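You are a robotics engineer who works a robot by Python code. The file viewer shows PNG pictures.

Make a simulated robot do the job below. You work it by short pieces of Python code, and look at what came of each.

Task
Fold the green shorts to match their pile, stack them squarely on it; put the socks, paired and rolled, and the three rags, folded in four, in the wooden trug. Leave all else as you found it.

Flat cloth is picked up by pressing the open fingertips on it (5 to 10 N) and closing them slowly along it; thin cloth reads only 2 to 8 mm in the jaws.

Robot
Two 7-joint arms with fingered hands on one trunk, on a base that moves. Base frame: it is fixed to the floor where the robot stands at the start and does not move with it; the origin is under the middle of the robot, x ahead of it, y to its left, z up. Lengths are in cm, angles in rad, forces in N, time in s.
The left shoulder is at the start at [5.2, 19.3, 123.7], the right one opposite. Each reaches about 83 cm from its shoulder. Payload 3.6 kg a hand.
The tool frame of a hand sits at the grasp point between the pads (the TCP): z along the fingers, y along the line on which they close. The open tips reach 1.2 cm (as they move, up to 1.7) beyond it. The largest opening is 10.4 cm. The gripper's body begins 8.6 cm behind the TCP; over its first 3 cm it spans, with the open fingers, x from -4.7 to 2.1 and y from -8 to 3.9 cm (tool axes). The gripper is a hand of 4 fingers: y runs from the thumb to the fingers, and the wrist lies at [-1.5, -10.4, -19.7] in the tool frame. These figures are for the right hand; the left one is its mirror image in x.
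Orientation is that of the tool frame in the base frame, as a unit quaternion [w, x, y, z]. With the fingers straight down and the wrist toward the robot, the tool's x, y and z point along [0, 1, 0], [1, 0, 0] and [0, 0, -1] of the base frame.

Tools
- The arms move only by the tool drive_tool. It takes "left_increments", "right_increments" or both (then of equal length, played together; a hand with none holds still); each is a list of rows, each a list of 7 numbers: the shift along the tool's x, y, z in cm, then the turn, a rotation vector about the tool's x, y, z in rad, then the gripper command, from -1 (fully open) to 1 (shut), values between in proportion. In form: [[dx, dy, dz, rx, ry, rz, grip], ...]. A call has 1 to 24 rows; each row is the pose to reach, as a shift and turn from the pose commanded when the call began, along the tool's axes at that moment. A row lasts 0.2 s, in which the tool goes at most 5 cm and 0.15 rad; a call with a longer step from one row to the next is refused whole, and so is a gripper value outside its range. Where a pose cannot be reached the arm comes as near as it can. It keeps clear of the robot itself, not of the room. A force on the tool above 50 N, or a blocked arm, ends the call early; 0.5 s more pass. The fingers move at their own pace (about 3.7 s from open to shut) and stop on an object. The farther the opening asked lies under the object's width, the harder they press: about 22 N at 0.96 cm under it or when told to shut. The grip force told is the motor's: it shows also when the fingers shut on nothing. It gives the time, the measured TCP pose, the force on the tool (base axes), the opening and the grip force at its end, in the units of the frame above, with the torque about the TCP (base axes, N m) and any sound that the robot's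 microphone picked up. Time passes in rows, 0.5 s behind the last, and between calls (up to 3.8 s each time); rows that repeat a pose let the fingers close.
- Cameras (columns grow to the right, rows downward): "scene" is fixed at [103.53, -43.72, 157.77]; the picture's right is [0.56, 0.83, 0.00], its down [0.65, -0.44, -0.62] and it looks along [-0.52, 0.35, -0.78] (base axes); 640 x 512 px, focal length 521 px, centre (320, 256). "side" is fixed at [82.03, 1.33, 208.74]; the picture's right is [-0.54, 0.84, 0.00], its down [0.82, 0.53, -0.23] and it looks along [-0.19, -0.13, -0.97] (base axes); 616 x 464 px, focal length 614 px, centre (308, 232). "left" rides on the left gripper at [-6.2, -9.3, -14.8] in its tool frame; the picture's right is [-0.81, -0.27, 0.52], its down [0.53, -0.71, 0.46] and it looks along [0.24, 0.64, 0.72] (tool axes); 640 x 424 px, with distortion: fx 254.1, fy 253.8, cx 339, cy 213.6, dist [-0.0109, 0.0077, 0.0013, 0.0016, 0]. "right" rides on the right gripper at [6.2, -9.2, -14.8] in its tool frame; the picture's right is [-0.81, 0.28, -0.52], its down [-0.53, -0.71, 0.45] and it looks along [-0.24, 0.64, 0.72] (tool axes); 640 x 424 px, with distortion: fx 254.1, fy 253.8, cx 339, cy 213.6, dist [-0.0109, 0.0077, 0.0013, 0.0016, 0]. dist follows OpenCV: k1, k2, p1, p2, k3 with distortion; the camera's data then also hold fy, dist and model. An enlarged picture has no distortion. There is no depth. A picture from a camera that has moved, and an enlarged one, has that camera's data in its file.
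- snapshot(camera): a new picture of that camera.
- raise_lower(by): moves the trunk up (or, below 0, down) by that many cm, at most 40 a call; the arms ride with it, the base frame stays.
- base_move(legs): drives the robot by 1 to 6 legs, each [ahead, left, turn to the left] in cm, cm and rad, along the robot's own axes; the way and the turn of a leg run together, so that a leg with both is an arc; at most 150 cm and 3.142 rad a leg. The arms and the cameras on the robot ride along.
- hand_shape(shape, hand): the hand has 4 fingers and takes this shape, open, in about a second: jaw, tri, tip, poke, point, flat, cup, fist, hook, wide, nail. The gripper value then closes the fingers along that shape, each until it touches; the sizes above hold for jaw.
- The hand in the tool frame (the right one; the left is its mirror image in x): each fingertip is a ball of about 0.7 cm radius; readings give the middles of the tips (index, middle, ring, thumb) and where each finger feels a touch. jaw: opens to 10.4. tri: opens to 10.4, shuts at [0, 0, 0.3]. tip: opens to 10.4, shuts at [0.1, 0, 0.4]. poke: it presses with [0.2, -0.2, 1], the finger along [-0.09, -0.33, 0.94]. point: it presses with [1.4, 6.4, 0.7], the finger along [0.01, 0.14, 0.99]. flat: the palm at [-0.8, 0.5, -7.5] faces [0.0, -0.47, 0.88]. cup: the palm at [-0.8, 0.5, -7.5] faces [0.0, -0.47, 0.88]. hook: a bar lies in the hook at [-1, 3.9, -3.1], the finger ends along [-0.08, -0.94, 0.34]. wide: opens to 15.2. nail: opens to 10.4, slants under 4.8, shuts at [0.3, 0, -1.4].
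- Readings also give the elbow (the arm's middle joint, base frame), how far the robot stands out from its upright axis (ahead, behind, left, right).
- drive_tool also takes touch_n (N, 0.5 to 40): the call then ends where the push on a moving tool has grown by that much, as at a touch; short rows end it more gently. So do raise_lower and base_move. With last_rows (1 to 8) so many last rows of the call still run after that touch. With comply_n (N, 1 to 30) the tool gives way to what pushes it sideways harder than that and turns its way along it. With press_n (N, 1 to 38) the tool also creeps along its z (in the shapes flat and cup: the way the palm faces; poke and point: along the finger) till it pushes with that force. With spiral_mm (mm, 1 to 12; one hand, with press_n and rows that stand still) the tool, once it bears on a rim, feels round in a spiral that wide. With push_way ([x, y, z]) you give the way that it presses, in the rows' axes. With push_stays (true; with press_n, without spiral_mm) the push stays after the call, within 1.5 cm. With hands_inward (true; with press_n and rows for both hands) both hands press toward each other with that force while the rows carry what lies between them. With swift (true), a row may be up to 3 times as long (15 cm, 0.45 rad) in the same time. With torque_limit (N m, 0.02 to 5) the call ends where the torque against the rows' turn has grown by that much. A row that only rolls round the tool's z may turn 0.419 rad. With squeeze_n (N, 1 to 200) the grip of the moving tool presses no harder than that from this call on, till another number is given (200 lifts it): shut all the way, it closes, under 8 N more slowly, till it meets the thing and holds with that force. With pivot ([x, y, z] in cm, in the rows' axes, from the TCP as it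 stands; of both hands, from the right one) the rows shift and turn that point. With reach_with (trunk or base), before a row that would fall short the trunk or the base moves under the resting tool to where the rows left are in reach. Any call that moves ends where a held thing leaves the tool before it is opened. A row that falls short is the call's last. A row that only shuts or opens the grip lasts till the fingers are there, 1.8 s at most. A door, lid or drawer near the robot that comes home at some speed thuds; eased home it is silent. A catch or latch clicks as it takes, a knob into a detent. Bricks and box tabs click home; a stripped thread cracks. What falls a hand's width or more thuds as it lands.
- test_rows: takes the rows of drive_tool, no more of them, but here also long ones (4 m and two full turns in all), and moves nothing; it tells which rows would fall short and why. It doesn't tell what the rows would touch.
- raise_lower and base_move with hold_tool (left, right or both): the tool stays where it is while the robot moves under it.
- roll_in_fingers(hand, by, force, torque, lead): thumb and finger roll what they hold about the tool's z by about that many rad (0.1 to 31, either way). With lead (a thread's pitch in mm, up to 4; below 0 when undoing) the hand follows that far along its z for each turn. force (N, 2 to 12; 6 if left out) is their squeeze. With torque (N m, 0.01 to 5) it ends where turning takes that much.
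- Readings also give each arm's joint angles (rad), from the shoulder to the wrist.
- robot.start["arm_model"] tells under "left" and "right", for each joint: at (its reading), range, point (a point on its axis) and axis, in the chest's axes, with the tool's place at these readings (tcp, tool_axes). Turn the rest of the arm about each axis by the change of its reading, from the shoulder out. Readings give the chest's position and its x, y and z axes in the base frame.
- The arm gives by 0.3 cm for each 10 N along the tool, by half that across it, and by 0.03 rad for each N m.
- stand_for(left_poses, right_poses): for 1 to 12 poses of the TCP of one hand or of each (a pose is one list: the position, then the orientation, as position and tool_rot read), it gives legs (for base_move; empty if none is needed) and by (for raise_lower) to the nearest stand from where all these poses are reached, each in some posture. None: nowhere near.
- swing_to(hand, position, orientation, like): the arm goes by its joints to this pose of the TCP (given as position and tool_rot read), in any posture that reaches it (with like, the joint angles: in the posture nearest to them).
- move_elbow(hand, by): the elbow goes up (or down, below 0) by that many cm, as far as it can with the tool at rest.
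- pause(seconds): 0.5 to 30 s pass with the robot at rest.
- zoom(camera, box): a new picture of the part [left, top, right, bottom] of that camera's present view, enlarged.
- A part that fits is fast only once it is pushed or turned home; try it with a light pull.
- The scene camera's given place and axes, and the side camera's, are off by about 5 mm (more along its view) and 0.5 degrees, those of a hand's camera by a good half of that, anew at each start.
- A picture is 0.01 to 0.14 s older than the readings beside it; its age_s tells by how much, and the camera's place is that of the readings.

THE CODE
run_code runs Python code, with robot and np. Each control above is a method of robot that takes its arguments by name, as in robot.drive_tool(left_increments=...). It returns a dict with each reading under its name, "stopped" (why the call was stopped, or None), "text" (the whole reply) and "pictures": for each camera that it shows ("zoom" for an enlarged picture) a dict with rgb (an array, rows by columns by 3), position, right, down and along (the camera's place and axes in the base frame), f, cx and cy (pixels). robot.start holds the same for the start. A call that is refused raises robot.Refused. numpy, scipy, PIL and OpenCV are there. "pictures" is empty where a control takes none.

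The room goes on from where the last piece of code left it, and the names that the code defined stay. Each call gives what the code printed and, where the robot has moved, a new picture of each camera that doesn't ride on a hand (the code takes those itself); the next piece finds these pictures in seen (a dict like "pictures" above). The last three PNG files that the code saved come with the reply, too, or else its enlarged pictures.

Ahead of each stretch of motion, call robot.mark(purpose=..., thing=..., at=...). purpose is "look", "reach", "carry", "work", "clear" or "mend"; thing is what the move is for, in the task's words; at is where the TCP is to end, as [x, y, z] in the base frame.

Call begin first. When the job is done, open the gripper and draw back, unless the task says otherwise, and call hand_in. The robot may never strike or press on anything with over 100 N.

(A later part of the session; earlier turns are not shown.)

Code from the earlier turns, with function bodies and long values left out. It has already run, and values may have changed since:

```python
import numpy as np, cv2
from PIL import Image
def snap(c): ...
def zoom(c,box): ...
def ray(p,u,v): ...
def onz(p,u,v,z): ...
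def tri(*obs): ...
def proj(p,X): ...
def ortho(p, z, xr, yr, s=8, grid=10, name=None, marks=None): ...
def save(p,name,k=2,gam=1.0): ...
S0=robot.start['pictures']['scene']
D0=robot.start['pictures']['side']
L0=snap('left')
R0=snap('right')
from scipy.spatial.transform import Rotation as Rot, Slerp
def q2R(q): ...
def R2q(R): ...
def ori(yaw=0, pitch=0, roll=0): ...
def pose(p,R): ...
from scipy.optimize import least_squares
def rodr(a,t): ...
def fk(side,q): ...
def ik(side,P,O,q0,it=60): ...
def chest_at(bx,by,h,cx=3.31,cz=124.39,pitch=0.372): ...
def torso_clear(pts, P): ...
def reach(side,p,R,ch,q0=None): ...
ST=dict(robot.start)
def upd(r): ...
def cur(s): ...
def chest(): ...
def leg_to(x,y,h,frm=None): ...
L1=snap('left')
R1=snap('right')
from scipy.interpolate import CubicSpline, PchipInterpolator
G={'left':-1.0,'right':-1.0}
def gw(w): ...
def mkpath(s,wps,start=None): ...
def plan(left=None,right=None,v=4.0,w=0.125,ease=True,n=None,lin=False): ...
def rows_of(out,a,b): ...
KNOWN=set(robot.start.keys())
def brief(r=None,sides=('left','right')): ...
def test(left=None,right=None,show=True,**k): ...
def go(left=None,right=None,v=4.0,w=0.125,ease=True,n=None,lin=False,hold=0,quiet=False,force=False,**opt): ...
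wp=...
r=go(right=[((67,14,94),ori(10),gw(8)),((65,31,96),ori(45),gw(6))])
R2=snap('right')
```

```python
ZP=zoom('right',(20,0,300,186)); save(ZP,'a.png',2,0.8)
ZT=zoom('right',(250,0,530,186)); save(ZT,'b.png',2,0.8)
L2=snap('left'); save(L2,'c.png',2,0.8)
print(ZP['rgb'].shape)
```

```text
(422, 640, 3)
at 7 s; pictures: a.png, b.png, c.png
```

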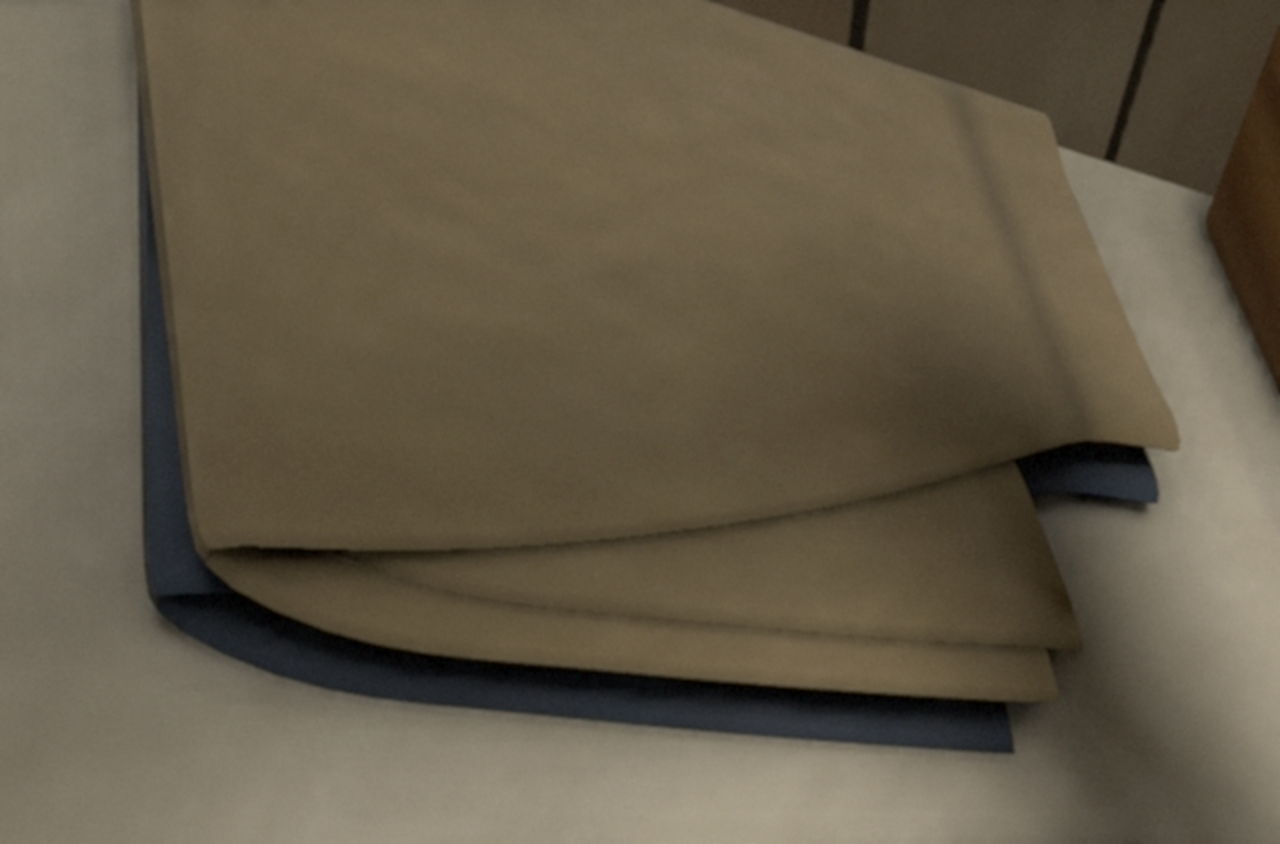

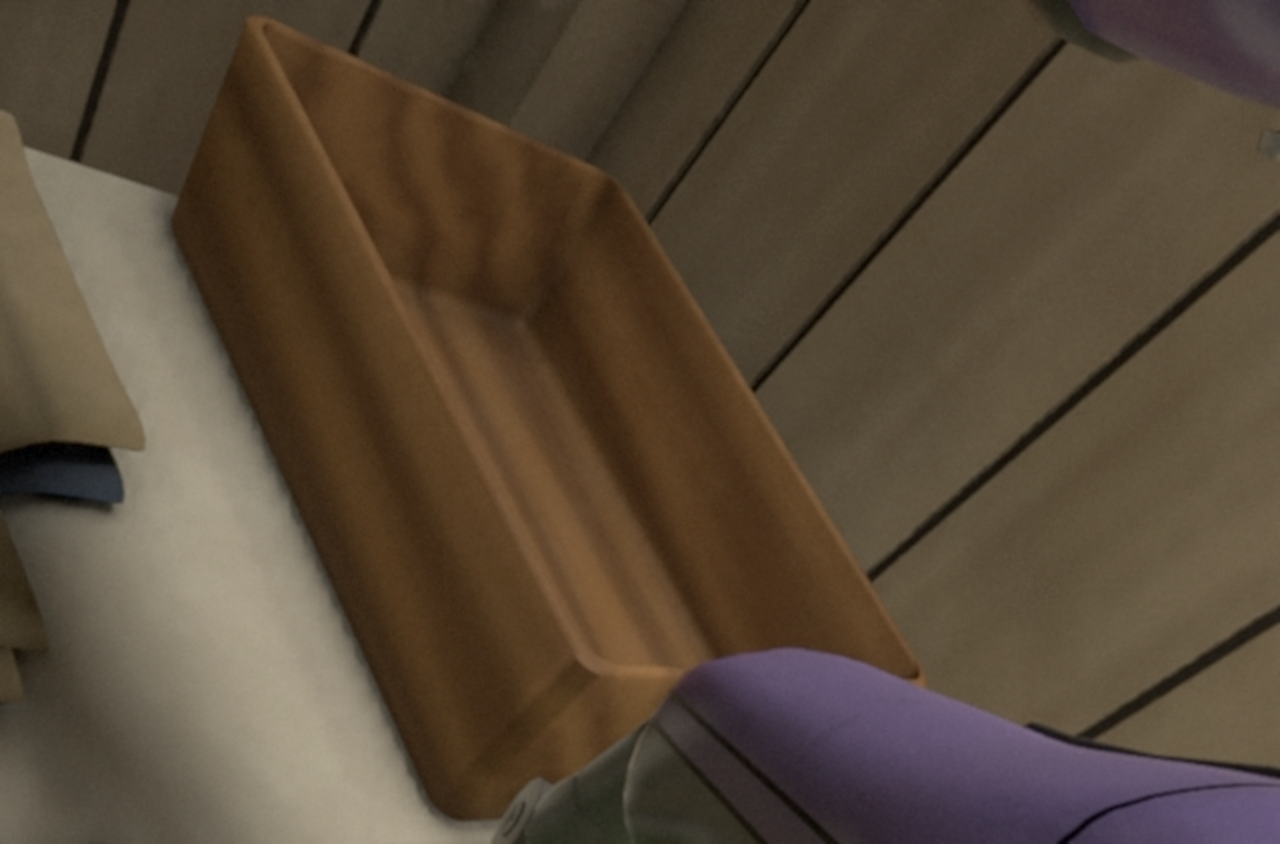

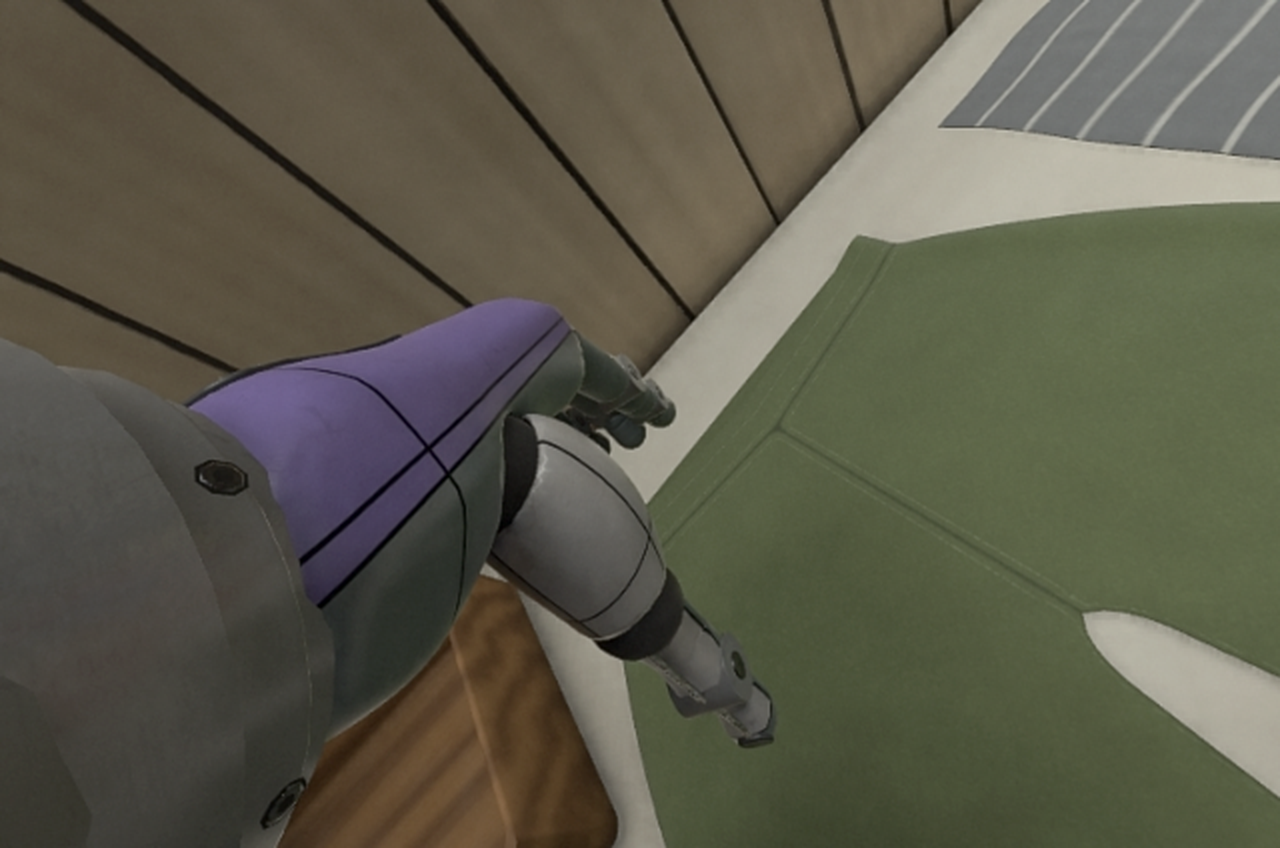

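```python
def patch(p,c,z,h=3.5,s=20):
    return ortho(p,z,(c[0]-h,c[0]+h),(c[1]-h,c[1]+h),s=s,grid=0)
def feat(im):
    g=cv2.GaussianBlur(im.astype('f4'),(0,0),2.5); g=np.log(g+8)
    m=np.sqrt(sum(cv2.Sobel(g[...,i],cv2.CV_32F,1,0)**2+cv2.Sobel(g[...,i],cv2.CV_32F,0,1)**2 for i in range(3)))
    return cv2.GaussianBlur(m,(0,0),2)
views={'S':S0,'D':D0,'L0':L0,'R0':R0,'L1':L1,'R1':R1,'R2':R2}
F={'hRo':((57.6,-16.2),'S D L0 R0 R1'),'hRi':((55.7,11.8),'S D L0 R0 R1'),'hLi':((55.3,18.6),'S D L0 R0'),'hLo':((53.3,46.9),'S D L0 R2'),
   'cr':((74.2,16.6),'S D L0 R0 L1 R1 R2'),'rag1':((80.8,-14.7),'S D L0 R0'),'rag2':((106.5,-15.2),'D L0 R0 L1 R1'),'rag3':((80.4,-41),'S D'),
   'toe1':((48,-15.5),'S D R0'),'toe2':((47.5,-35),'S D'),'cuff':((79,-37.8),'S D'),'wR':((103,-1),'S L0 L1 R1 R0')}
obs=[];tiles=[]
for k,(c,vs) in F.items():
    vs=vs.split(); ref=feat(patch(views[vs[0]],c,80.7,h=2.6)); row=[]
    for vname in vs:
        im=patch(views[vname],c,80.7,h=5); res=cv2.matchTemplate(feat(im),ref,cv2.TM_CCOEFF_NORMED)
        _,mx,_,loc=cv2.minMaxLoc(res); cy=c[1]+5-(loc[0]+52)/20; cx=c[0]+5-(loc[1]+52)/20
        u,v,_=proj(views[vname],[cx,cy,80.7]); obs.append((k,vname,float(u),float(v),mx))
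        t=patch(views[vname],(cx,cy),80.7,h=2.5); cv2.circle(t,(50,50),2,(255,0,255),-1); cv2.putText(t,f"{vname} {mx:.2f}",(2,12),0,0.4,(0,255,255),1); row.append(t[:100,:100])
    while len(row)<7: row.append(np.zeros((100,100,3),'u1'))
    tiles.append(np.hstack(row))
Image.fromarray(np.hstack([np.vstack(tiles[:6]),np.vstack(tiles[6:])])).save('a.png')
```

```text
at 7 s; pictures: a.png
```

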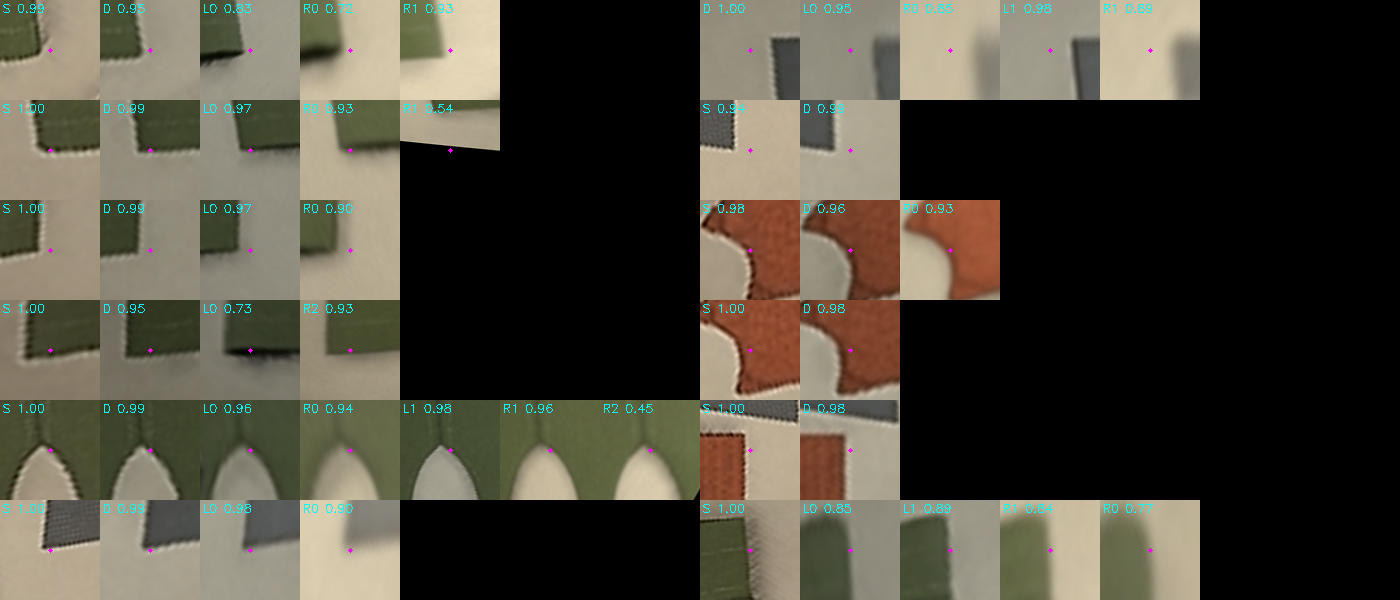

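```python
ob=[o for o in obs if not(o[0]=='hRi' and o[1]=='R1') and not (o[0]=='wR')]
camof={'S':'scene','D':'side','L0':'left','L1':'left','R0':'right','R1':'right','R2':'right'}
cams=['scene','side','left','right']; names=sorted({o[0] for o in ob})
def corr(p,d):
    q=dict(p); A=np.array([p['right'],p['down'],p['along']],float).T
    q['position']=np.array(p['position'])+A@d[:3]; B=A@Rot.from_rotvec(d[3:]).as_matrix()
    q['right'],q['down'],q['along']=B.T; return q
def resid(x,obl,nm):
    D=x[:24].reshape(4,6); X=x[24:].reshape(-1,3); out=[]
    vv={k:corr(p,D[cams.index(camof[k])]) for k,p in views.items()}
    for k,vn,u,v,_ in obl:
        a,b,_=proj(vv[vn],X[nm.index(k)]); out+=[(a-u)/0.7,(b-v)/0.7]
    for i,c in enumerate(cams):
        s=1 if i<2 else 0.6
        out+=list(D[i,:3]/(np.array([.4,.4,.7])*s))+list(D[i,3:]/(0.0087*s))
    out+=list((X[:,2]-X[:,2].mean())/0.25)
    return np.array(out)
x0=np.r_[np.zeros(24),np.array([[*F[k][0],80.7] for k in names]).ravel()]
sol=least_squares(resid,x0,args=(ob,names),loss='soft_l1')
CD=dict(zip(cams,sol.x[:24].reshape(4,6))); print({k:v.round(4).tolist() for k,v in CD.items()})
print(dict(zip(names,sol.x[24:].reshape(-1,3).round(2).tolist()))); print(np.abs(sol.fun[:2*len(ob)]).mean()*0.7)
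def snap(c):
    p=robot.snapshot(camera=c)["pictures"][c]; q=corr(p,CD[c]); q['raw']=p; q['cam']=c; return q
def zoom(c,box):
    p=robot.zoom(camera=c,box=[float(b) for b in box])["pictures"]["zoom"]; q=corr(p,CD[c]); q['raw']=p; q['cam']=c; return q
cS0,cD0,cL0,cL1,cR2=corr(S0,CD['scene']),corr(D0,CD['side']),corr(L0,CD['left']),corr(L1,CD['left']),corr(R2,CD['right'])
cZP,cZT=corr(ZP,CD['right']),corr(ZT,CD['right'])
ZS=corr(dict(S0,f=1905.5,cx=-530.3,cy=716.8),CD['scene'])
print('pile tan fold corner',tri((cZP,208/2,549/2),(ZS,424/1.5,328/1.5)))
print('tan hem up',tri((cZP,1082/2,648/2),(ZS,797/1.5,613/1.5)))
print('tan hem low',tri((cZP,1056/2,699/2),(ZS,735/1.5,619/1.5)))
print('navy hem',tri((cZP,1013/2,752/2),(ZS,679/1.5,640/1.5)))
print('navy fold',tri((cZP,155/2,597/2),(ZS,392/1.5,348/1.5)))
for z in (83,84,85): print(z,'left near',onz(ZS,835/1.5,115/1.5,z).round(1),'waist L',onz(cZP,1048/2,114/2,z).round(1),'waist R',onz(cZP,1178/2,448/2,z).round(1))
print('trug bottom',onz(cZT,172/2,222/2,80.5).round(1),onz(cZT,445/2,816/2,80.5).round(1),onz(cL1,617/2,835/2,80.5).round(1),onz(cL1,515/2,580/2,80.5).round(1))
for z in (88,89,90,91,92): print(z,[onz(cZT,u/2,v/2,z).round(1)[:2] for u,v in((255,18),(590,665),(610,175),(922,680))],onz(cL1,452/2,640/2,z).round(1)[:2],onz(cL1,510/2,840/2,z).round(1)[:2],onz(cL0,416/2,316/2,z).round(1)[:2])
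ortho(cR2,80.7,(45,110),(10,70),s=14,grid=5,name='a.png');ortho(cL1,80.7,(60,120),(-20,60),s=14,grid=5,name='b.png');ortho(cS0,80.7,(40,110),(-25,55),s=14,grid=5,name='c.png');
```

```text
{'scene': [0.0656, 0.1199, 0.1152, -0.0056, -0.0025, -0.0004], 'side': [0.1014, 0.0466, 0.2612, -0.0048, 0.0035, -0.0032], 'left': [-0.0903, -0.0813, 0.026, 0.0077, -0.0002, 0.0034], 'right': [-0.0007, 0.1706, -0.307, -0.0041, 0.0004, 0.0004]}
{'cr': [74.38, 16.1, 80.29], 'cuff': [79.29, -38.14, 80.29], 'hLi': [55.61, 18.08, 80.22], 'hLo': [53.88, 45.86, 80.45], 'hRi': [56.03, 11.38, 80.26], 'hRo': [58.18, -16.72, 80.57], 'rag1': [81.03, -15.0, 80.17], 'rag2': [106.79, -14.24, 80.25], 'rag3': [80.67, -41.33, 80.31], 'toe1': [48.22, -15.91, 80.2], 'toe2': [47.77, -35.42, 80.27]}
0.14526908712195255
pile tan fold corner (array([49.78, 54.72, 82.32]), [0.04, 0.04])
tan hem up (array([69.69, 53.12, 82.12]), [0.02, 0.02])
tan hem low (array([68.39, 51.32, 81.75]), [0.02, 0.02])
navy hem (array([67.18, 50.48, 80.12]), [0.02, 0.02])
navy fold (array([48.58, 54.94, 80.42]), [0.01, 0.01])
83 left near [50.2 81.2 83. ] waist L [76.4 81.5 83. ] waist R [76.  62.3 83. ]
84 left near [50.9 79.5 84. ] waist L [75.6 79.6 84. ] waist R [75.2 61.1 84. ]
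85 left near [51.6 77.8 85. ] waist L [74.8 77.7 85. ] waist R [74.4 59.9 85. ]
trug bottom [85.  81.5 80.5] [85.  46.7 80.5] [84.7 47.  80.5] [108.7  46.1  80.5]
88 [array([88.3, 86.7]), array([88. , 48.5]), array([114.1,  87. ]), array([113.9,  48.5])] [101.7  48.5] [86.4 48.5] [113.2  49.8]
89 [array([86.8, 84.2]), array([86.6, 47.6]), array([111.5,  84.5]), array([111.3,  47.6])] [100.6  47.6] [85.9 47.6] [110.5  48.3]
90 [array([85.4, 81.7]), array([85.1, 46.7]), array([108.9,  82. ]), array([108.7,  46.8])] [99.6 46.7] [85.4 46.7] [107.8  46.7]
91 [array([83.9, 79.2]), array([83.6, 45.9]), array([106.3,  79.5]), array([106.1,  45.9])] [98.5 45.8] [84.9 45.8] [105.1  45.2]
92 [array([82.4, 76.7]), array([82.2, 45. ]), array([103.7,  76.9]), array([103.5,  45. ])] [97.4 44.9] [84.4 44.9] [102.4  43.7]
at 7 s; pictures: a.png, b.png, c.png
```

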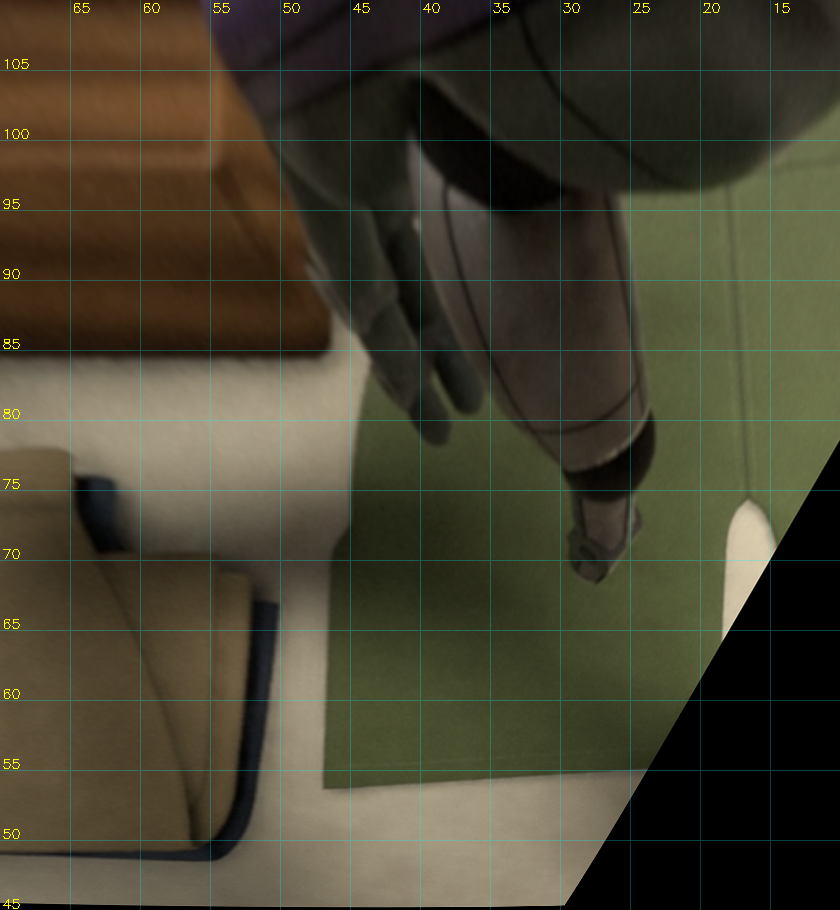

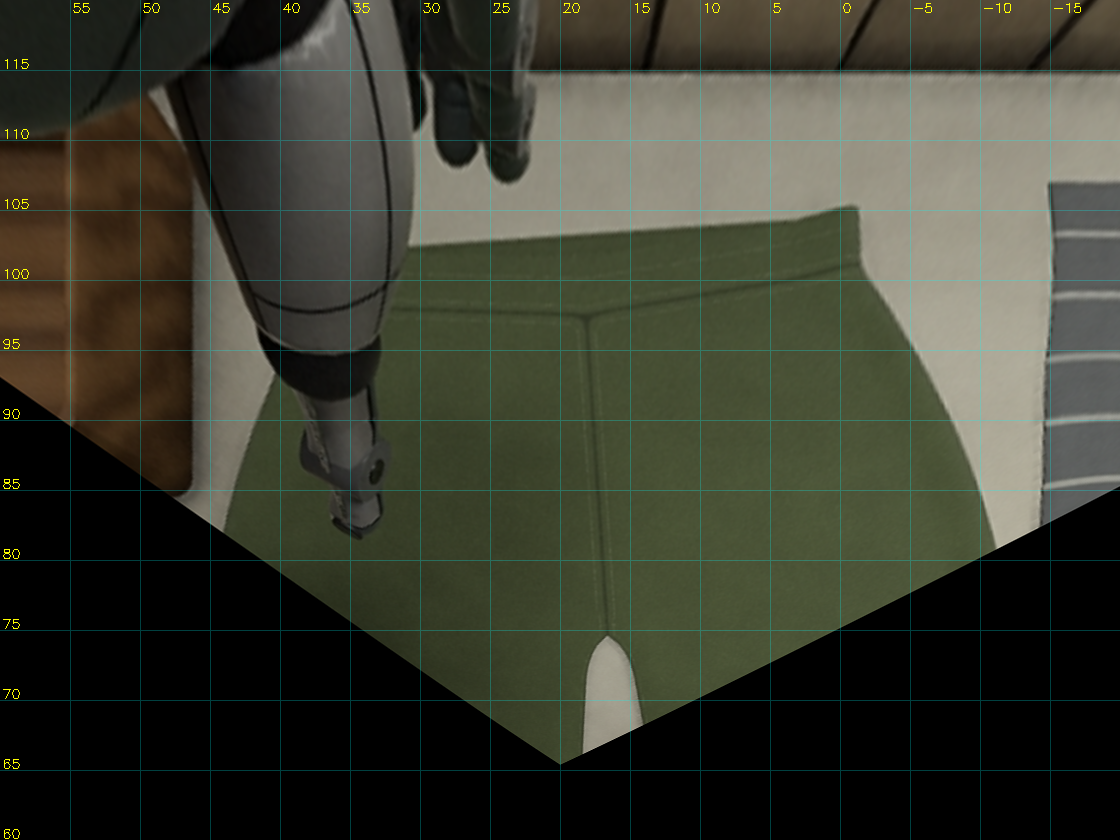

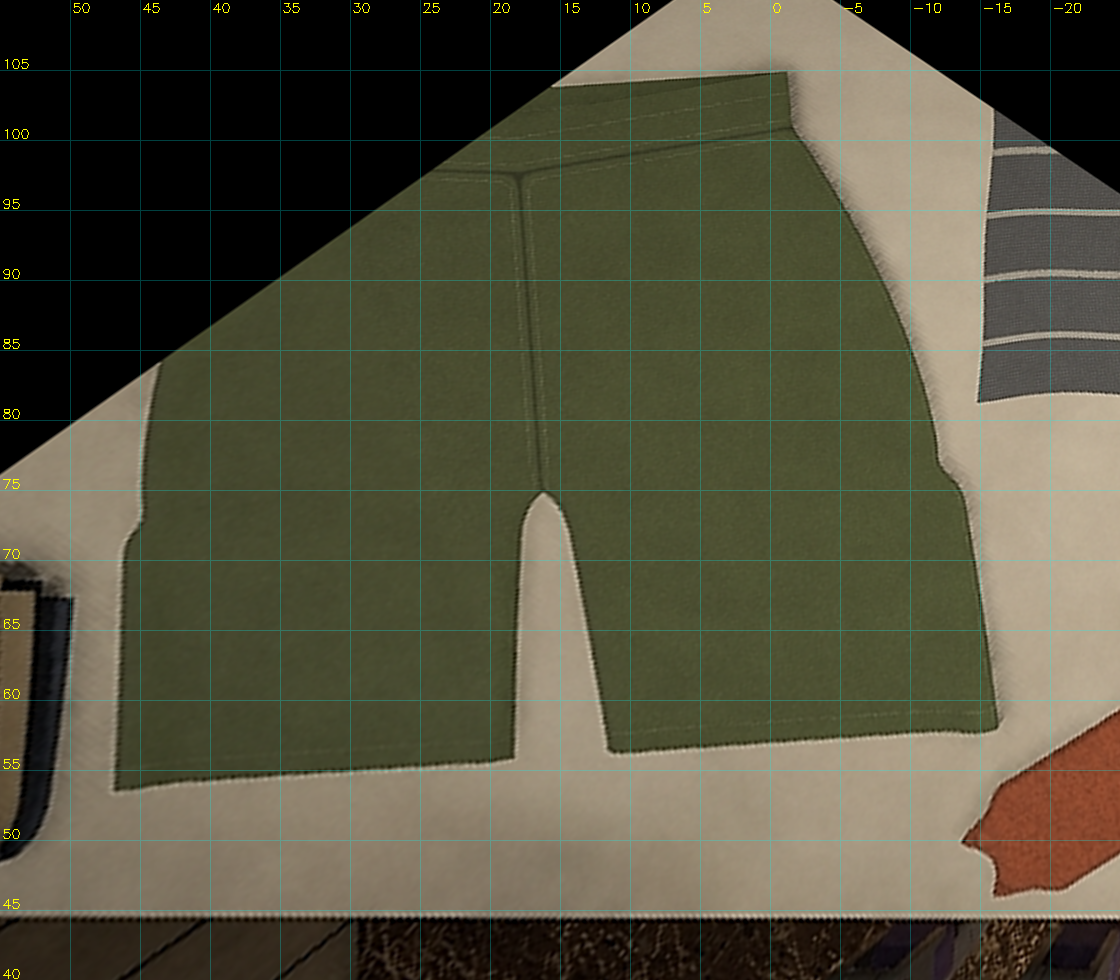

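```python
TZ=80.0
for yaw,pit,rol in [(-50,0,0),(-50,0,-15),(-50,10,-20),(-70,0,-20),(-70,0,-30),(-30,15,-10),(0,20,0)]:
    R=ori(yaw,pit,rol)
    print(yaw,pit,rol,R.apply([0,0,1]).round(2))
    test(left=[((99.5,35,82),R)])
    test(left=[((102,1.5,82),R)])
```

```text
-50 0 0 [ 0.  0. -1.]
N 8 | every row is in reach
N 11 | left hand would fall short: row 9, 10, 11 (row 9: the arm is stretched; short by 1.7 cm and 0.017 rad; the last pose is in reach with the trunk moved by -15.0 cm; with reach_with the robot looks for a place from which the rows are in reach)
-50 0 -15 [-0.2  -0.17 -0.97]
N 8 | every row is in reach
N 11 | left hand would fall short: row 9, 10, 11 (row 9: the arm is stretched; short by 3.0 cm and 0.052 rad; the last pose is in reach with the trunk moved by -20.0 cm; with reach_with the robot looks for a place from which the rows are in reach)
-50 10 -20 [-0.16 -0.34 -0.93]
N 8 | every row is in reach
N 11 | left hand would fall short: row 9, 10, 11 (row 9: the arm is stretched; short by 1.7 cm and 0.035 rad; the last pose is in reach with the trunk moved by -15.0 cm; with reach_with the robot looks for a place from which the rows are in reach)
-70 0 -20 [-0.32 -0.12 -0.94]
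N 9 | left hand would fall short: row 8, 9 (row 8: the arm is stretched; short by 0.6 cm and 0.017 rad; the last pose is in reach with the trunk moved by -15.0 cm; with reach_with the robot looks for a place from which the rows are in reach)
N 11 | left hand would fall short: row 8, 9, 10, 11 (row 8: the arm is stretched; short by 1.9 cm and 0.052 rad; no clear posture reaches the last pose from here; it does with the base 10.0 cm ahead and 0.0 to the left and the trunk moved by -30.0; with reach_with the robot looks for a place from which the rows are in reach)
-70 0 -30 [-0.47 -0.17 -0.87]
N 10 | left hand would fall short: row 9, 10 (row 9: the arm is stretched; short by 2.6 cm and 0.105 rad; the last pose is in reach with the trunk moved by -15.0 cm; with reach_with the robot looks for a place from which the rows are in reach)
N 11 | left hand would fall short: row 8, 9, 10, 11 (row 8: the arm is stretched; short by 3.1 cm and 0.087 rad; no clear posture reaches the last pose from here; it does with the base 10.0 cm ahead and 0.0 to the left and the trunk moved by -30.0; with reach_with the robot looks for a place from which the rows are in reach)
-30 15 -10 [ 0.13 -0.28 -0.95]
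N 8 | every row is in reach
N 11 | left hand would fall short: row 10, 11 (row 10: the arm would meet the other arm; short by 1.9 cm and 0.017 rad; the last pose is in reach with the trunk moved by -15.0 cm; with reach_with the robot looks for a place from which the rows are in reach)
0 20 0 [ 0.34  0.   -0.94]
N 8 | every row is in reach
N 11 | left hand would fall short: row 9, 10, 11 (row 9: the arm would meet the other arm; short by 1.3 cm and 0.017 rad; the last pose is in reach with the trunk moved by -20.0 cm; with reach_with the robot looks for a place from which the rows are in reach)
at 7 s; pictures: scene, side
```

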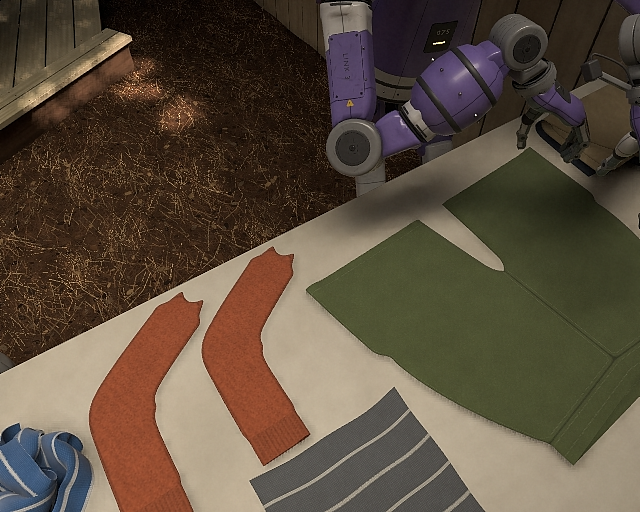

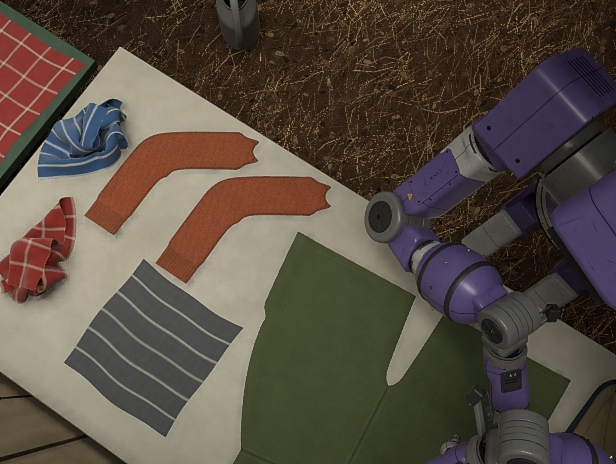

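```python
for yaw,pit,rol in [(-50,0,15),(-50,0,25),(-70,0,20),(-70,0,30),(-86,0,20),(-86,0,30),(-86,20,30)]:
    R=ori(yaw,pit,rol)
    print(yaw,pit,rol,R.apply([0,0,1]).round(2))
    test(left=[((99.5,35,81),R)])
    test(left=[((102,1.5,82),R)])
```

```text
-50 0 15 [ 0.2   0.17 -0.97]
N 8 | every row is in reach
N 11 | left hand would fall short: row 9, 10, 11 (row 9: the arm would meet the other arm; short by 1.6 cm and 0.017 rad; the last pose is in reach with the trunk moved by -10.0 cm; with reach_with the robot looks for a place from which the rows are in reach)
-50 0 25 [ 0.32  0.27 -0.91]
N 8 | every row is in reach
N 11 | left hand would fall short: row 9, 10, 11 (row 9: the arm would meet the other arm; short by 1.7 cm and 0.035 rad; the last pose is in reach with the trunk moved by -10.0 cm; with reach_with the robot looks for a place from which the rows are in reach)
-70 0 20 [ 0.32  0.12 -0.94]
N 9 | every row is in reach
N 11 | left hand would fall short: row 9, 10, 11 (row 9: the arm is stretched; short by 0.6 cm and 0.017 rad; the last pose is in reach with the trunk moved by -10.0 cm; with reach_with the robot looks for a place from which the rows are in reach)
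-70 0 30 [ 0.47  0.17 -0.87]
N 10 | every row is in reach
N 11 | left hand would fall short: row 10, 11 (row 10: the arm would meet the other arm; short by 3.0 cm and 0.087 rad; the last pose is in reach with the trunk moved by -5.0 cm; with reach_with the robot looks for a place from which the rows are in reach)
-86 0 20 [ 0.34  0.02 -0.94]
N 11 | every row is in reach
N 11 | left hand would fall short: row 9, 10, 11 (row 9: the arm is stretched; short by 0.8 cm and 0.017 rad; the last pose is in reach with the trunk moved by -10.0 cm; with reach_with the robot looks for a place from which the rows are in reach)
-86 0 30 [ 0.5   0.03 -0.87]
N 12 | every row is in reach
N 12 | left hand would fall short: row 11, 12 (row 11: the arm is stretched; short by 2.5 cm and 0.087 rad; the last pose is in reach with the trunk moved by -5.0 cm; with reach_with the robot looks for a place from which the rows are in reach)
-86 20 30 [ 0.52 -0.26 -0.81]
N 11 | every row is in reach
N 11 | left hand would fall short: row 10, 11 (row 10: the arm is stretched; short by 0.9 cm and 0.035 rad; the last pose is in reach with the trunk moved by -15.0 cm; with reach_with the robot looks for a place from which the rows are in reach)
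at 7 s; pictures: scene, side
```

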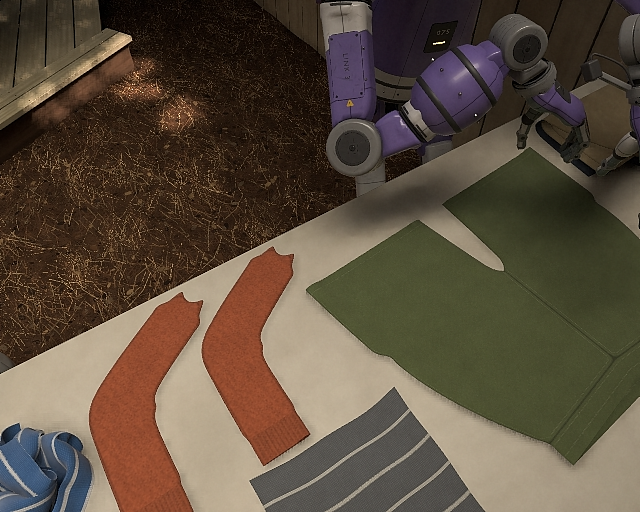

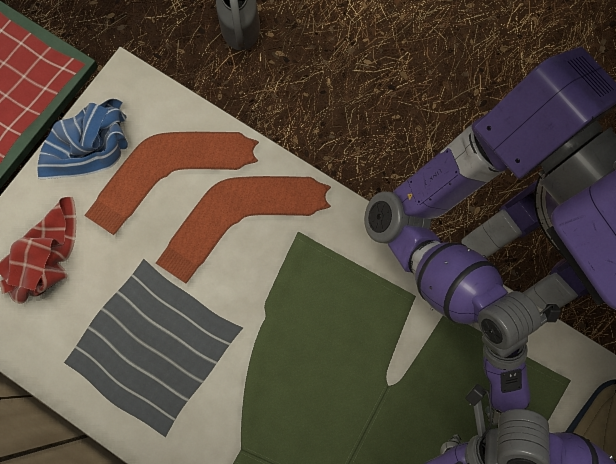

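```python
RL=ori(-84,0,14); RR=ori(88)
wl=[((93,31,93),ori(-55,0,8),gw(7)),((99.3,34.4,84),RL,gw(4.5))]
wr=[((59,39,90),ori(70),gw(5)),((55.9,43.3,84),RR,gw(4.5))]
test(wl,wr)
robot.mark(purpose="reach",thing="green shorts",at=[99.3,34.4,84])
r=go(wl,wr)
print(ST['left_fingertips'],ST['right_fingertips'])
def tips(s):
    p,R=cur(s); return (p+R.apply(ST[s+'_fingertips'])).round(2)
print(tips('left'),tips('right'))
def both(gam=0.8):
    global PL,PR
    PL=snap('left');PR=snap('right'); save(PL,'a.png',2,gam); save(PR,'b.png',2,gam)
both()
```

```text
N 11 | every row is in reach
>> left joints allow a turn about the tool's z of: [0.698, -3.316]
>> right joints allow a turn about the tool's z of: [1.047, -1.571]
left [99.34 34.39 83.98] z [ 0.24  0.02 -0.97] y [ 0.11 -0.99  0.  ] F [0.3, 0.4, 0.3] w 4.48 ff 0.0 elb [70.0, 58.2, 108.7]
right [55.99 43.3  83.99] z [-0.  0. -1.] y [0.04 1.   0.  ] F [0.0, 0.0, 0.2] w 4.48 ff 0.0 elb [48.9, 5.7, 97.7]
t 9.7 base [33.76, 29.94, -0.354] chest [36.81, 28.79, 124.38] pitch 0.373 [-46.4, 7.2]
[[-0.61, 2.91, 0.42], [1.19, 2.84, 0.43], [2.68, 3.01, 0.07], [-0.03, -3.11, 0.23]] [[0.65, 3.04, 0.42], [-1.11, 3.0, 0.36], [-2.68, 3.09, -0.04], [-0.04, -3.07, 0.23]]
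[[ 99.17  31.44  83.43]
 [100.9   31.7   83.85]
 [102.27  31.68  84.56]
 [ 99.03  37.48  83.75]] [[55.46 46.36 83.58]
 [57.21 46.26 83.63]
 [58.79 46.29 84.03]
 [55.91 40.23 83.75]]
at 10 s; pictures: scene, side, a.png, b.png
```

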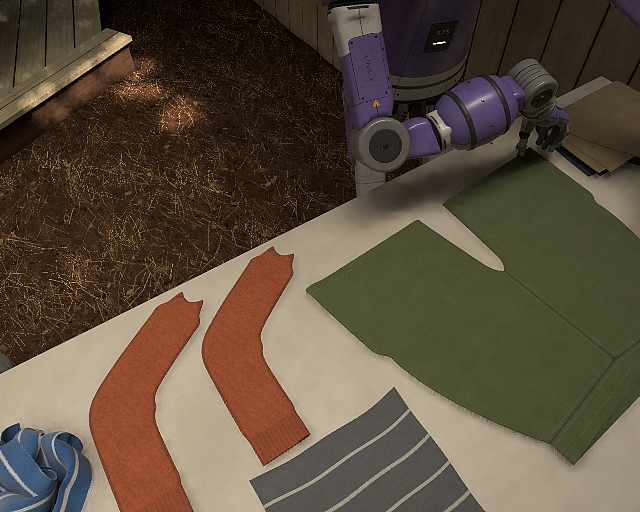

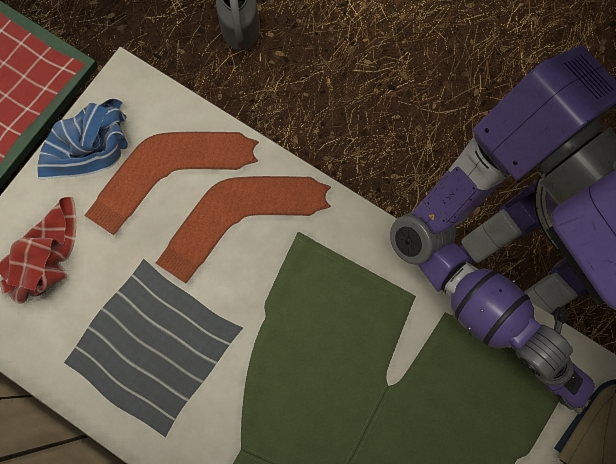

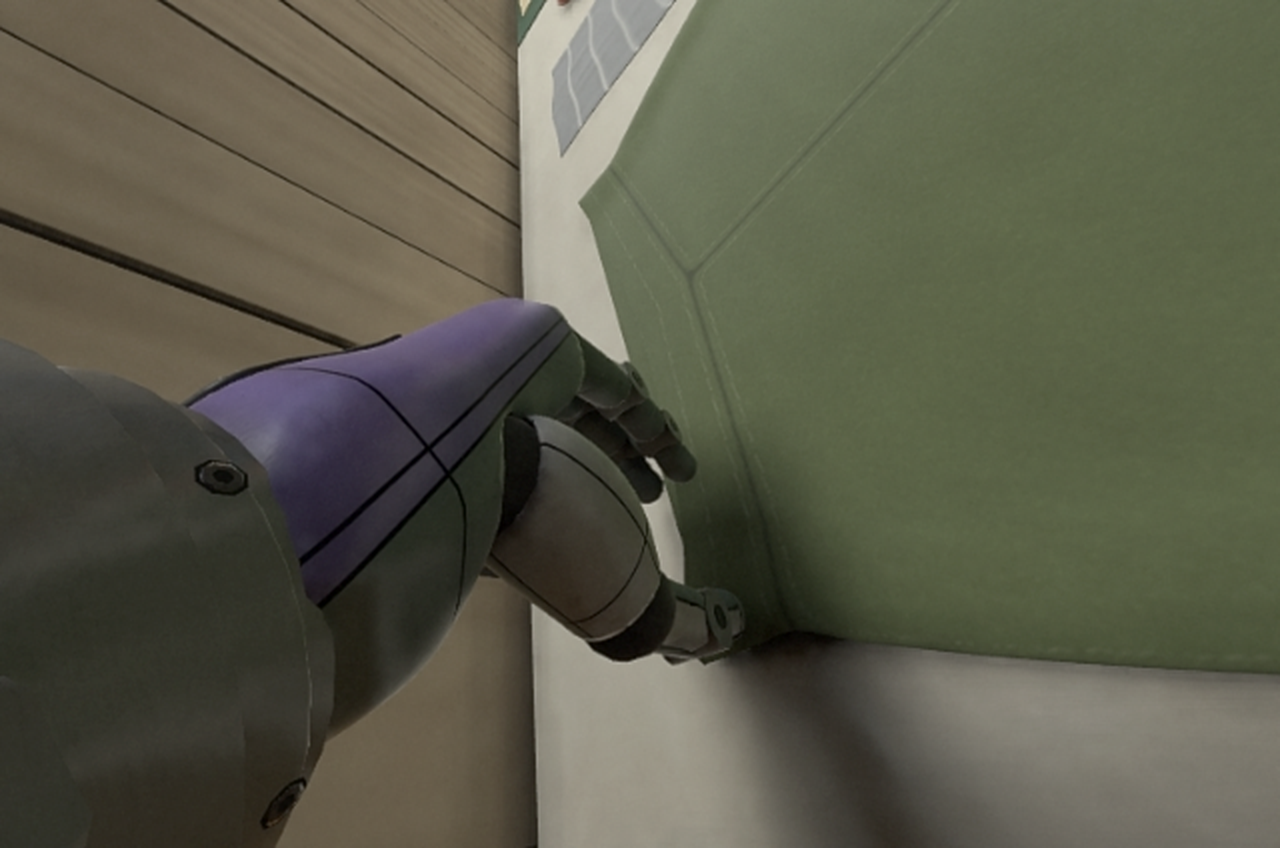

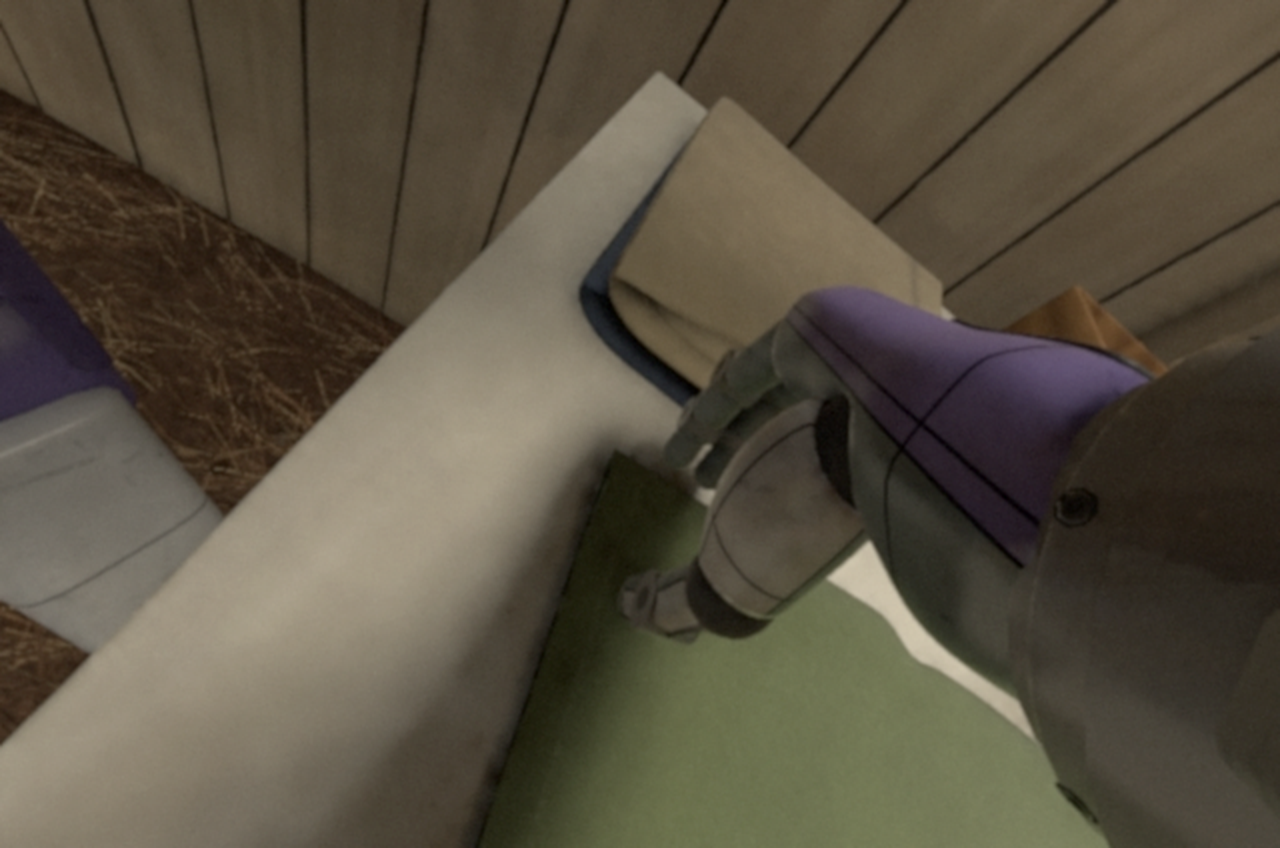

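```python
a=ortho(PL,80.5,(88,108),(25,45),s=30,grid=5,marks=tips('left')); b=ortho(PR,80.5,(46,66),(33,53),s=30,grid=5,marks=tips('right'))
Image.fromarray((255*(np.hstack([a,b])/255.)**0.6).astype('u1')).save('a.png')
R3=PR
print('pile left near',tri((R3,724/2,97/2),(ZS,835/1.5,115/1.5)))
print('pile waist L',tri((R3,942/2,282/2),(cZP,1048/2,114/2)))
print('table corner',onz(R3,659/2,72/2,80))
print('wall', [onz(R3,u/2,v/2,0).round(0) for u,v in((0,92),(200,215),(405,328))], [onz(cS0,u,v,0).round(0) for u,v in((265,10),(440,150))])
```

```text
pile left near (array([50.04, 81.35, 82.97]), [0.08, 0.08])
pile waist L (array([76.45, 81.52, 82.98]), [0.01, 0.01])
table corner [44.19413535 84.83718059 80.        ]
wall [array([-53., 104.,   0.]), array([-20., 103.,   0.]), array([ 20., 104.,  -0.])] [array([-178.,  106.,    0.]), array([-20., 106.,   0.])]
at 10 s; pictures: a.png
```

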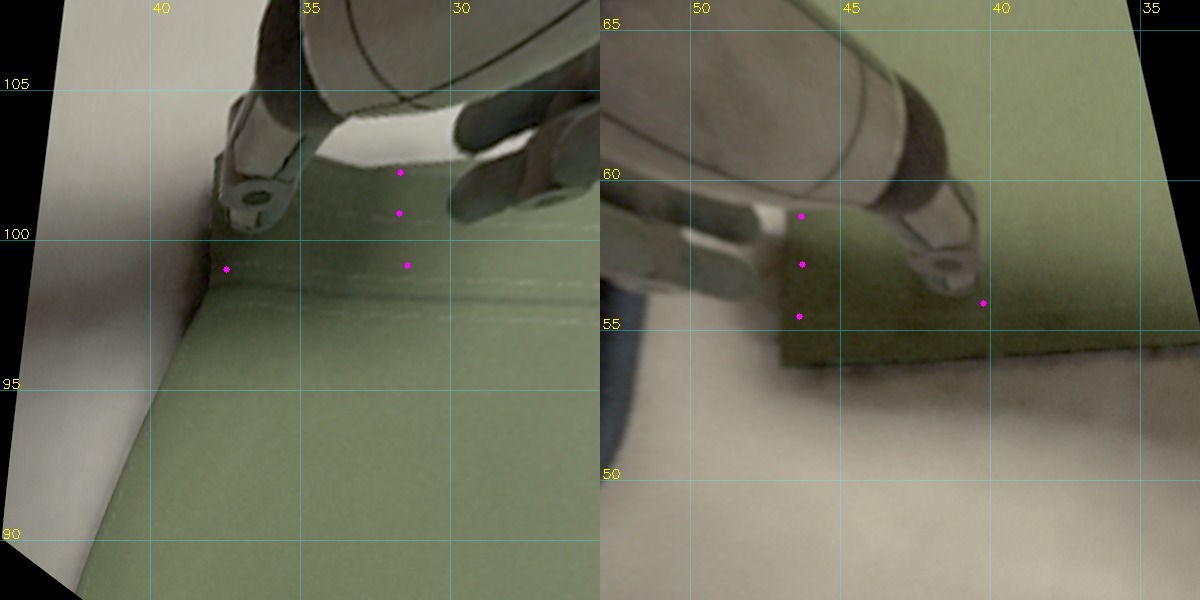

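```python
def pinch(sides,press=7,nwait=3,nclose=10,nend=3,quiet=False,**opt):
    kw={}
    for s in sides:
        g0=G[s]; gs=[g0]*nwait+list(np.linspace(g0,1,nclose+1)[1:])+[1.0]*nend
        kw[s+'_increments']=[[0,0,0,0,0,0,float(g)] for g in gs]
    r=upd(robot.drive_tool(**kw,press_n=press,**opt))
    for s in sides: G[s]=1.0
    if not quiet: brief(r,sides)
    return r
RL=ori(-84,2,14); RR=ori(88,1.2)
robot.mark(purpose="reach",thing="green shorts",at=[99.6,34.3,81.3])
r=go([((99.6,34.3,81.7),RL)],[((55.9,43.2,81.6),RR)],n=3)
r=pinch(('left','right'))
print(tips('left'),tips('right'))
zl=zoom('left',(270,190,450,340)); save(zl,'a.png',1.8,0.6); zr=zoom('right',(250,190,430,340)); save(zr,'b.png',1.8,0.6)
```

```text
>> left joints allow a turn about the tool's z of: [0.698, -0.349]
>> right joints allow a turn about the tool's z of: [1.047, -1.571]
left [99.55 34.36 81.75] z [ 0.24 -0.   -0.97] y [ 0.1  -0.99  0.03] F [0.1, 0.3, 0.8] w 4.52 ff 0.0 elb [69.7, 57.2, 107.6]
right [55.92 43.2  81.62] z [ 0.01  0.01 -1.  ] y [0.03 1.   0.01] F [0.0, 0.0, 0.0] w 4.48 ff 0.1 elb [47.9, 5.2, 97.1]
t 10.7 base [33.76, 29.94, -0.354] chest [36.81, 28.81, 124.38] pitch 0.373 [-46.4, 7.2]
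>> left_mean force: [-1.15, -0.41, 6.02]
>> right_mean force: [0.71, -0.64, 6.37]
>> left joints allow a turn about the tool's z of: [0.524, -2.443]
>> right joints allow a turn about the tool's z of: [1.047, -1.571]
left [99.79 34.2  81.38] z [ 0.25 -0.01 -0.97] y [ 0.1  -0.99  0.04] F [-0.8, -0.5, 7.5] w 1.19 ff 21.8 elb [69.8, 56.7, 107.3]
right [55.91 43.25 81.19] z [ 0.01  0.03 -1.  ] y [0.03 1.   0.03] F [0.5, -0.5, 7.6] w 0.97 ff 22.1 elb [47.7, 5.1, 97.0]
t 15.4 base [33.76, 29.94, -0.354] chest [36.71, 28.77, 124.38] pitch 0.372 [-46.4, 7.2]
[[ 99.46  32.8   81.  ]
 [101.04  33.04  81.4 ]
 [102.49  33.57  82.05]
 [ 99.64  34.52  81.31]] [[55.53 44.39 80.91]
 [57.01 44.37 80.96]
 [58.67 44.02 81.25]
 [56.04 42.67 81.14]]
at 15 s; pictures: scene, side, a.png, b.png
```

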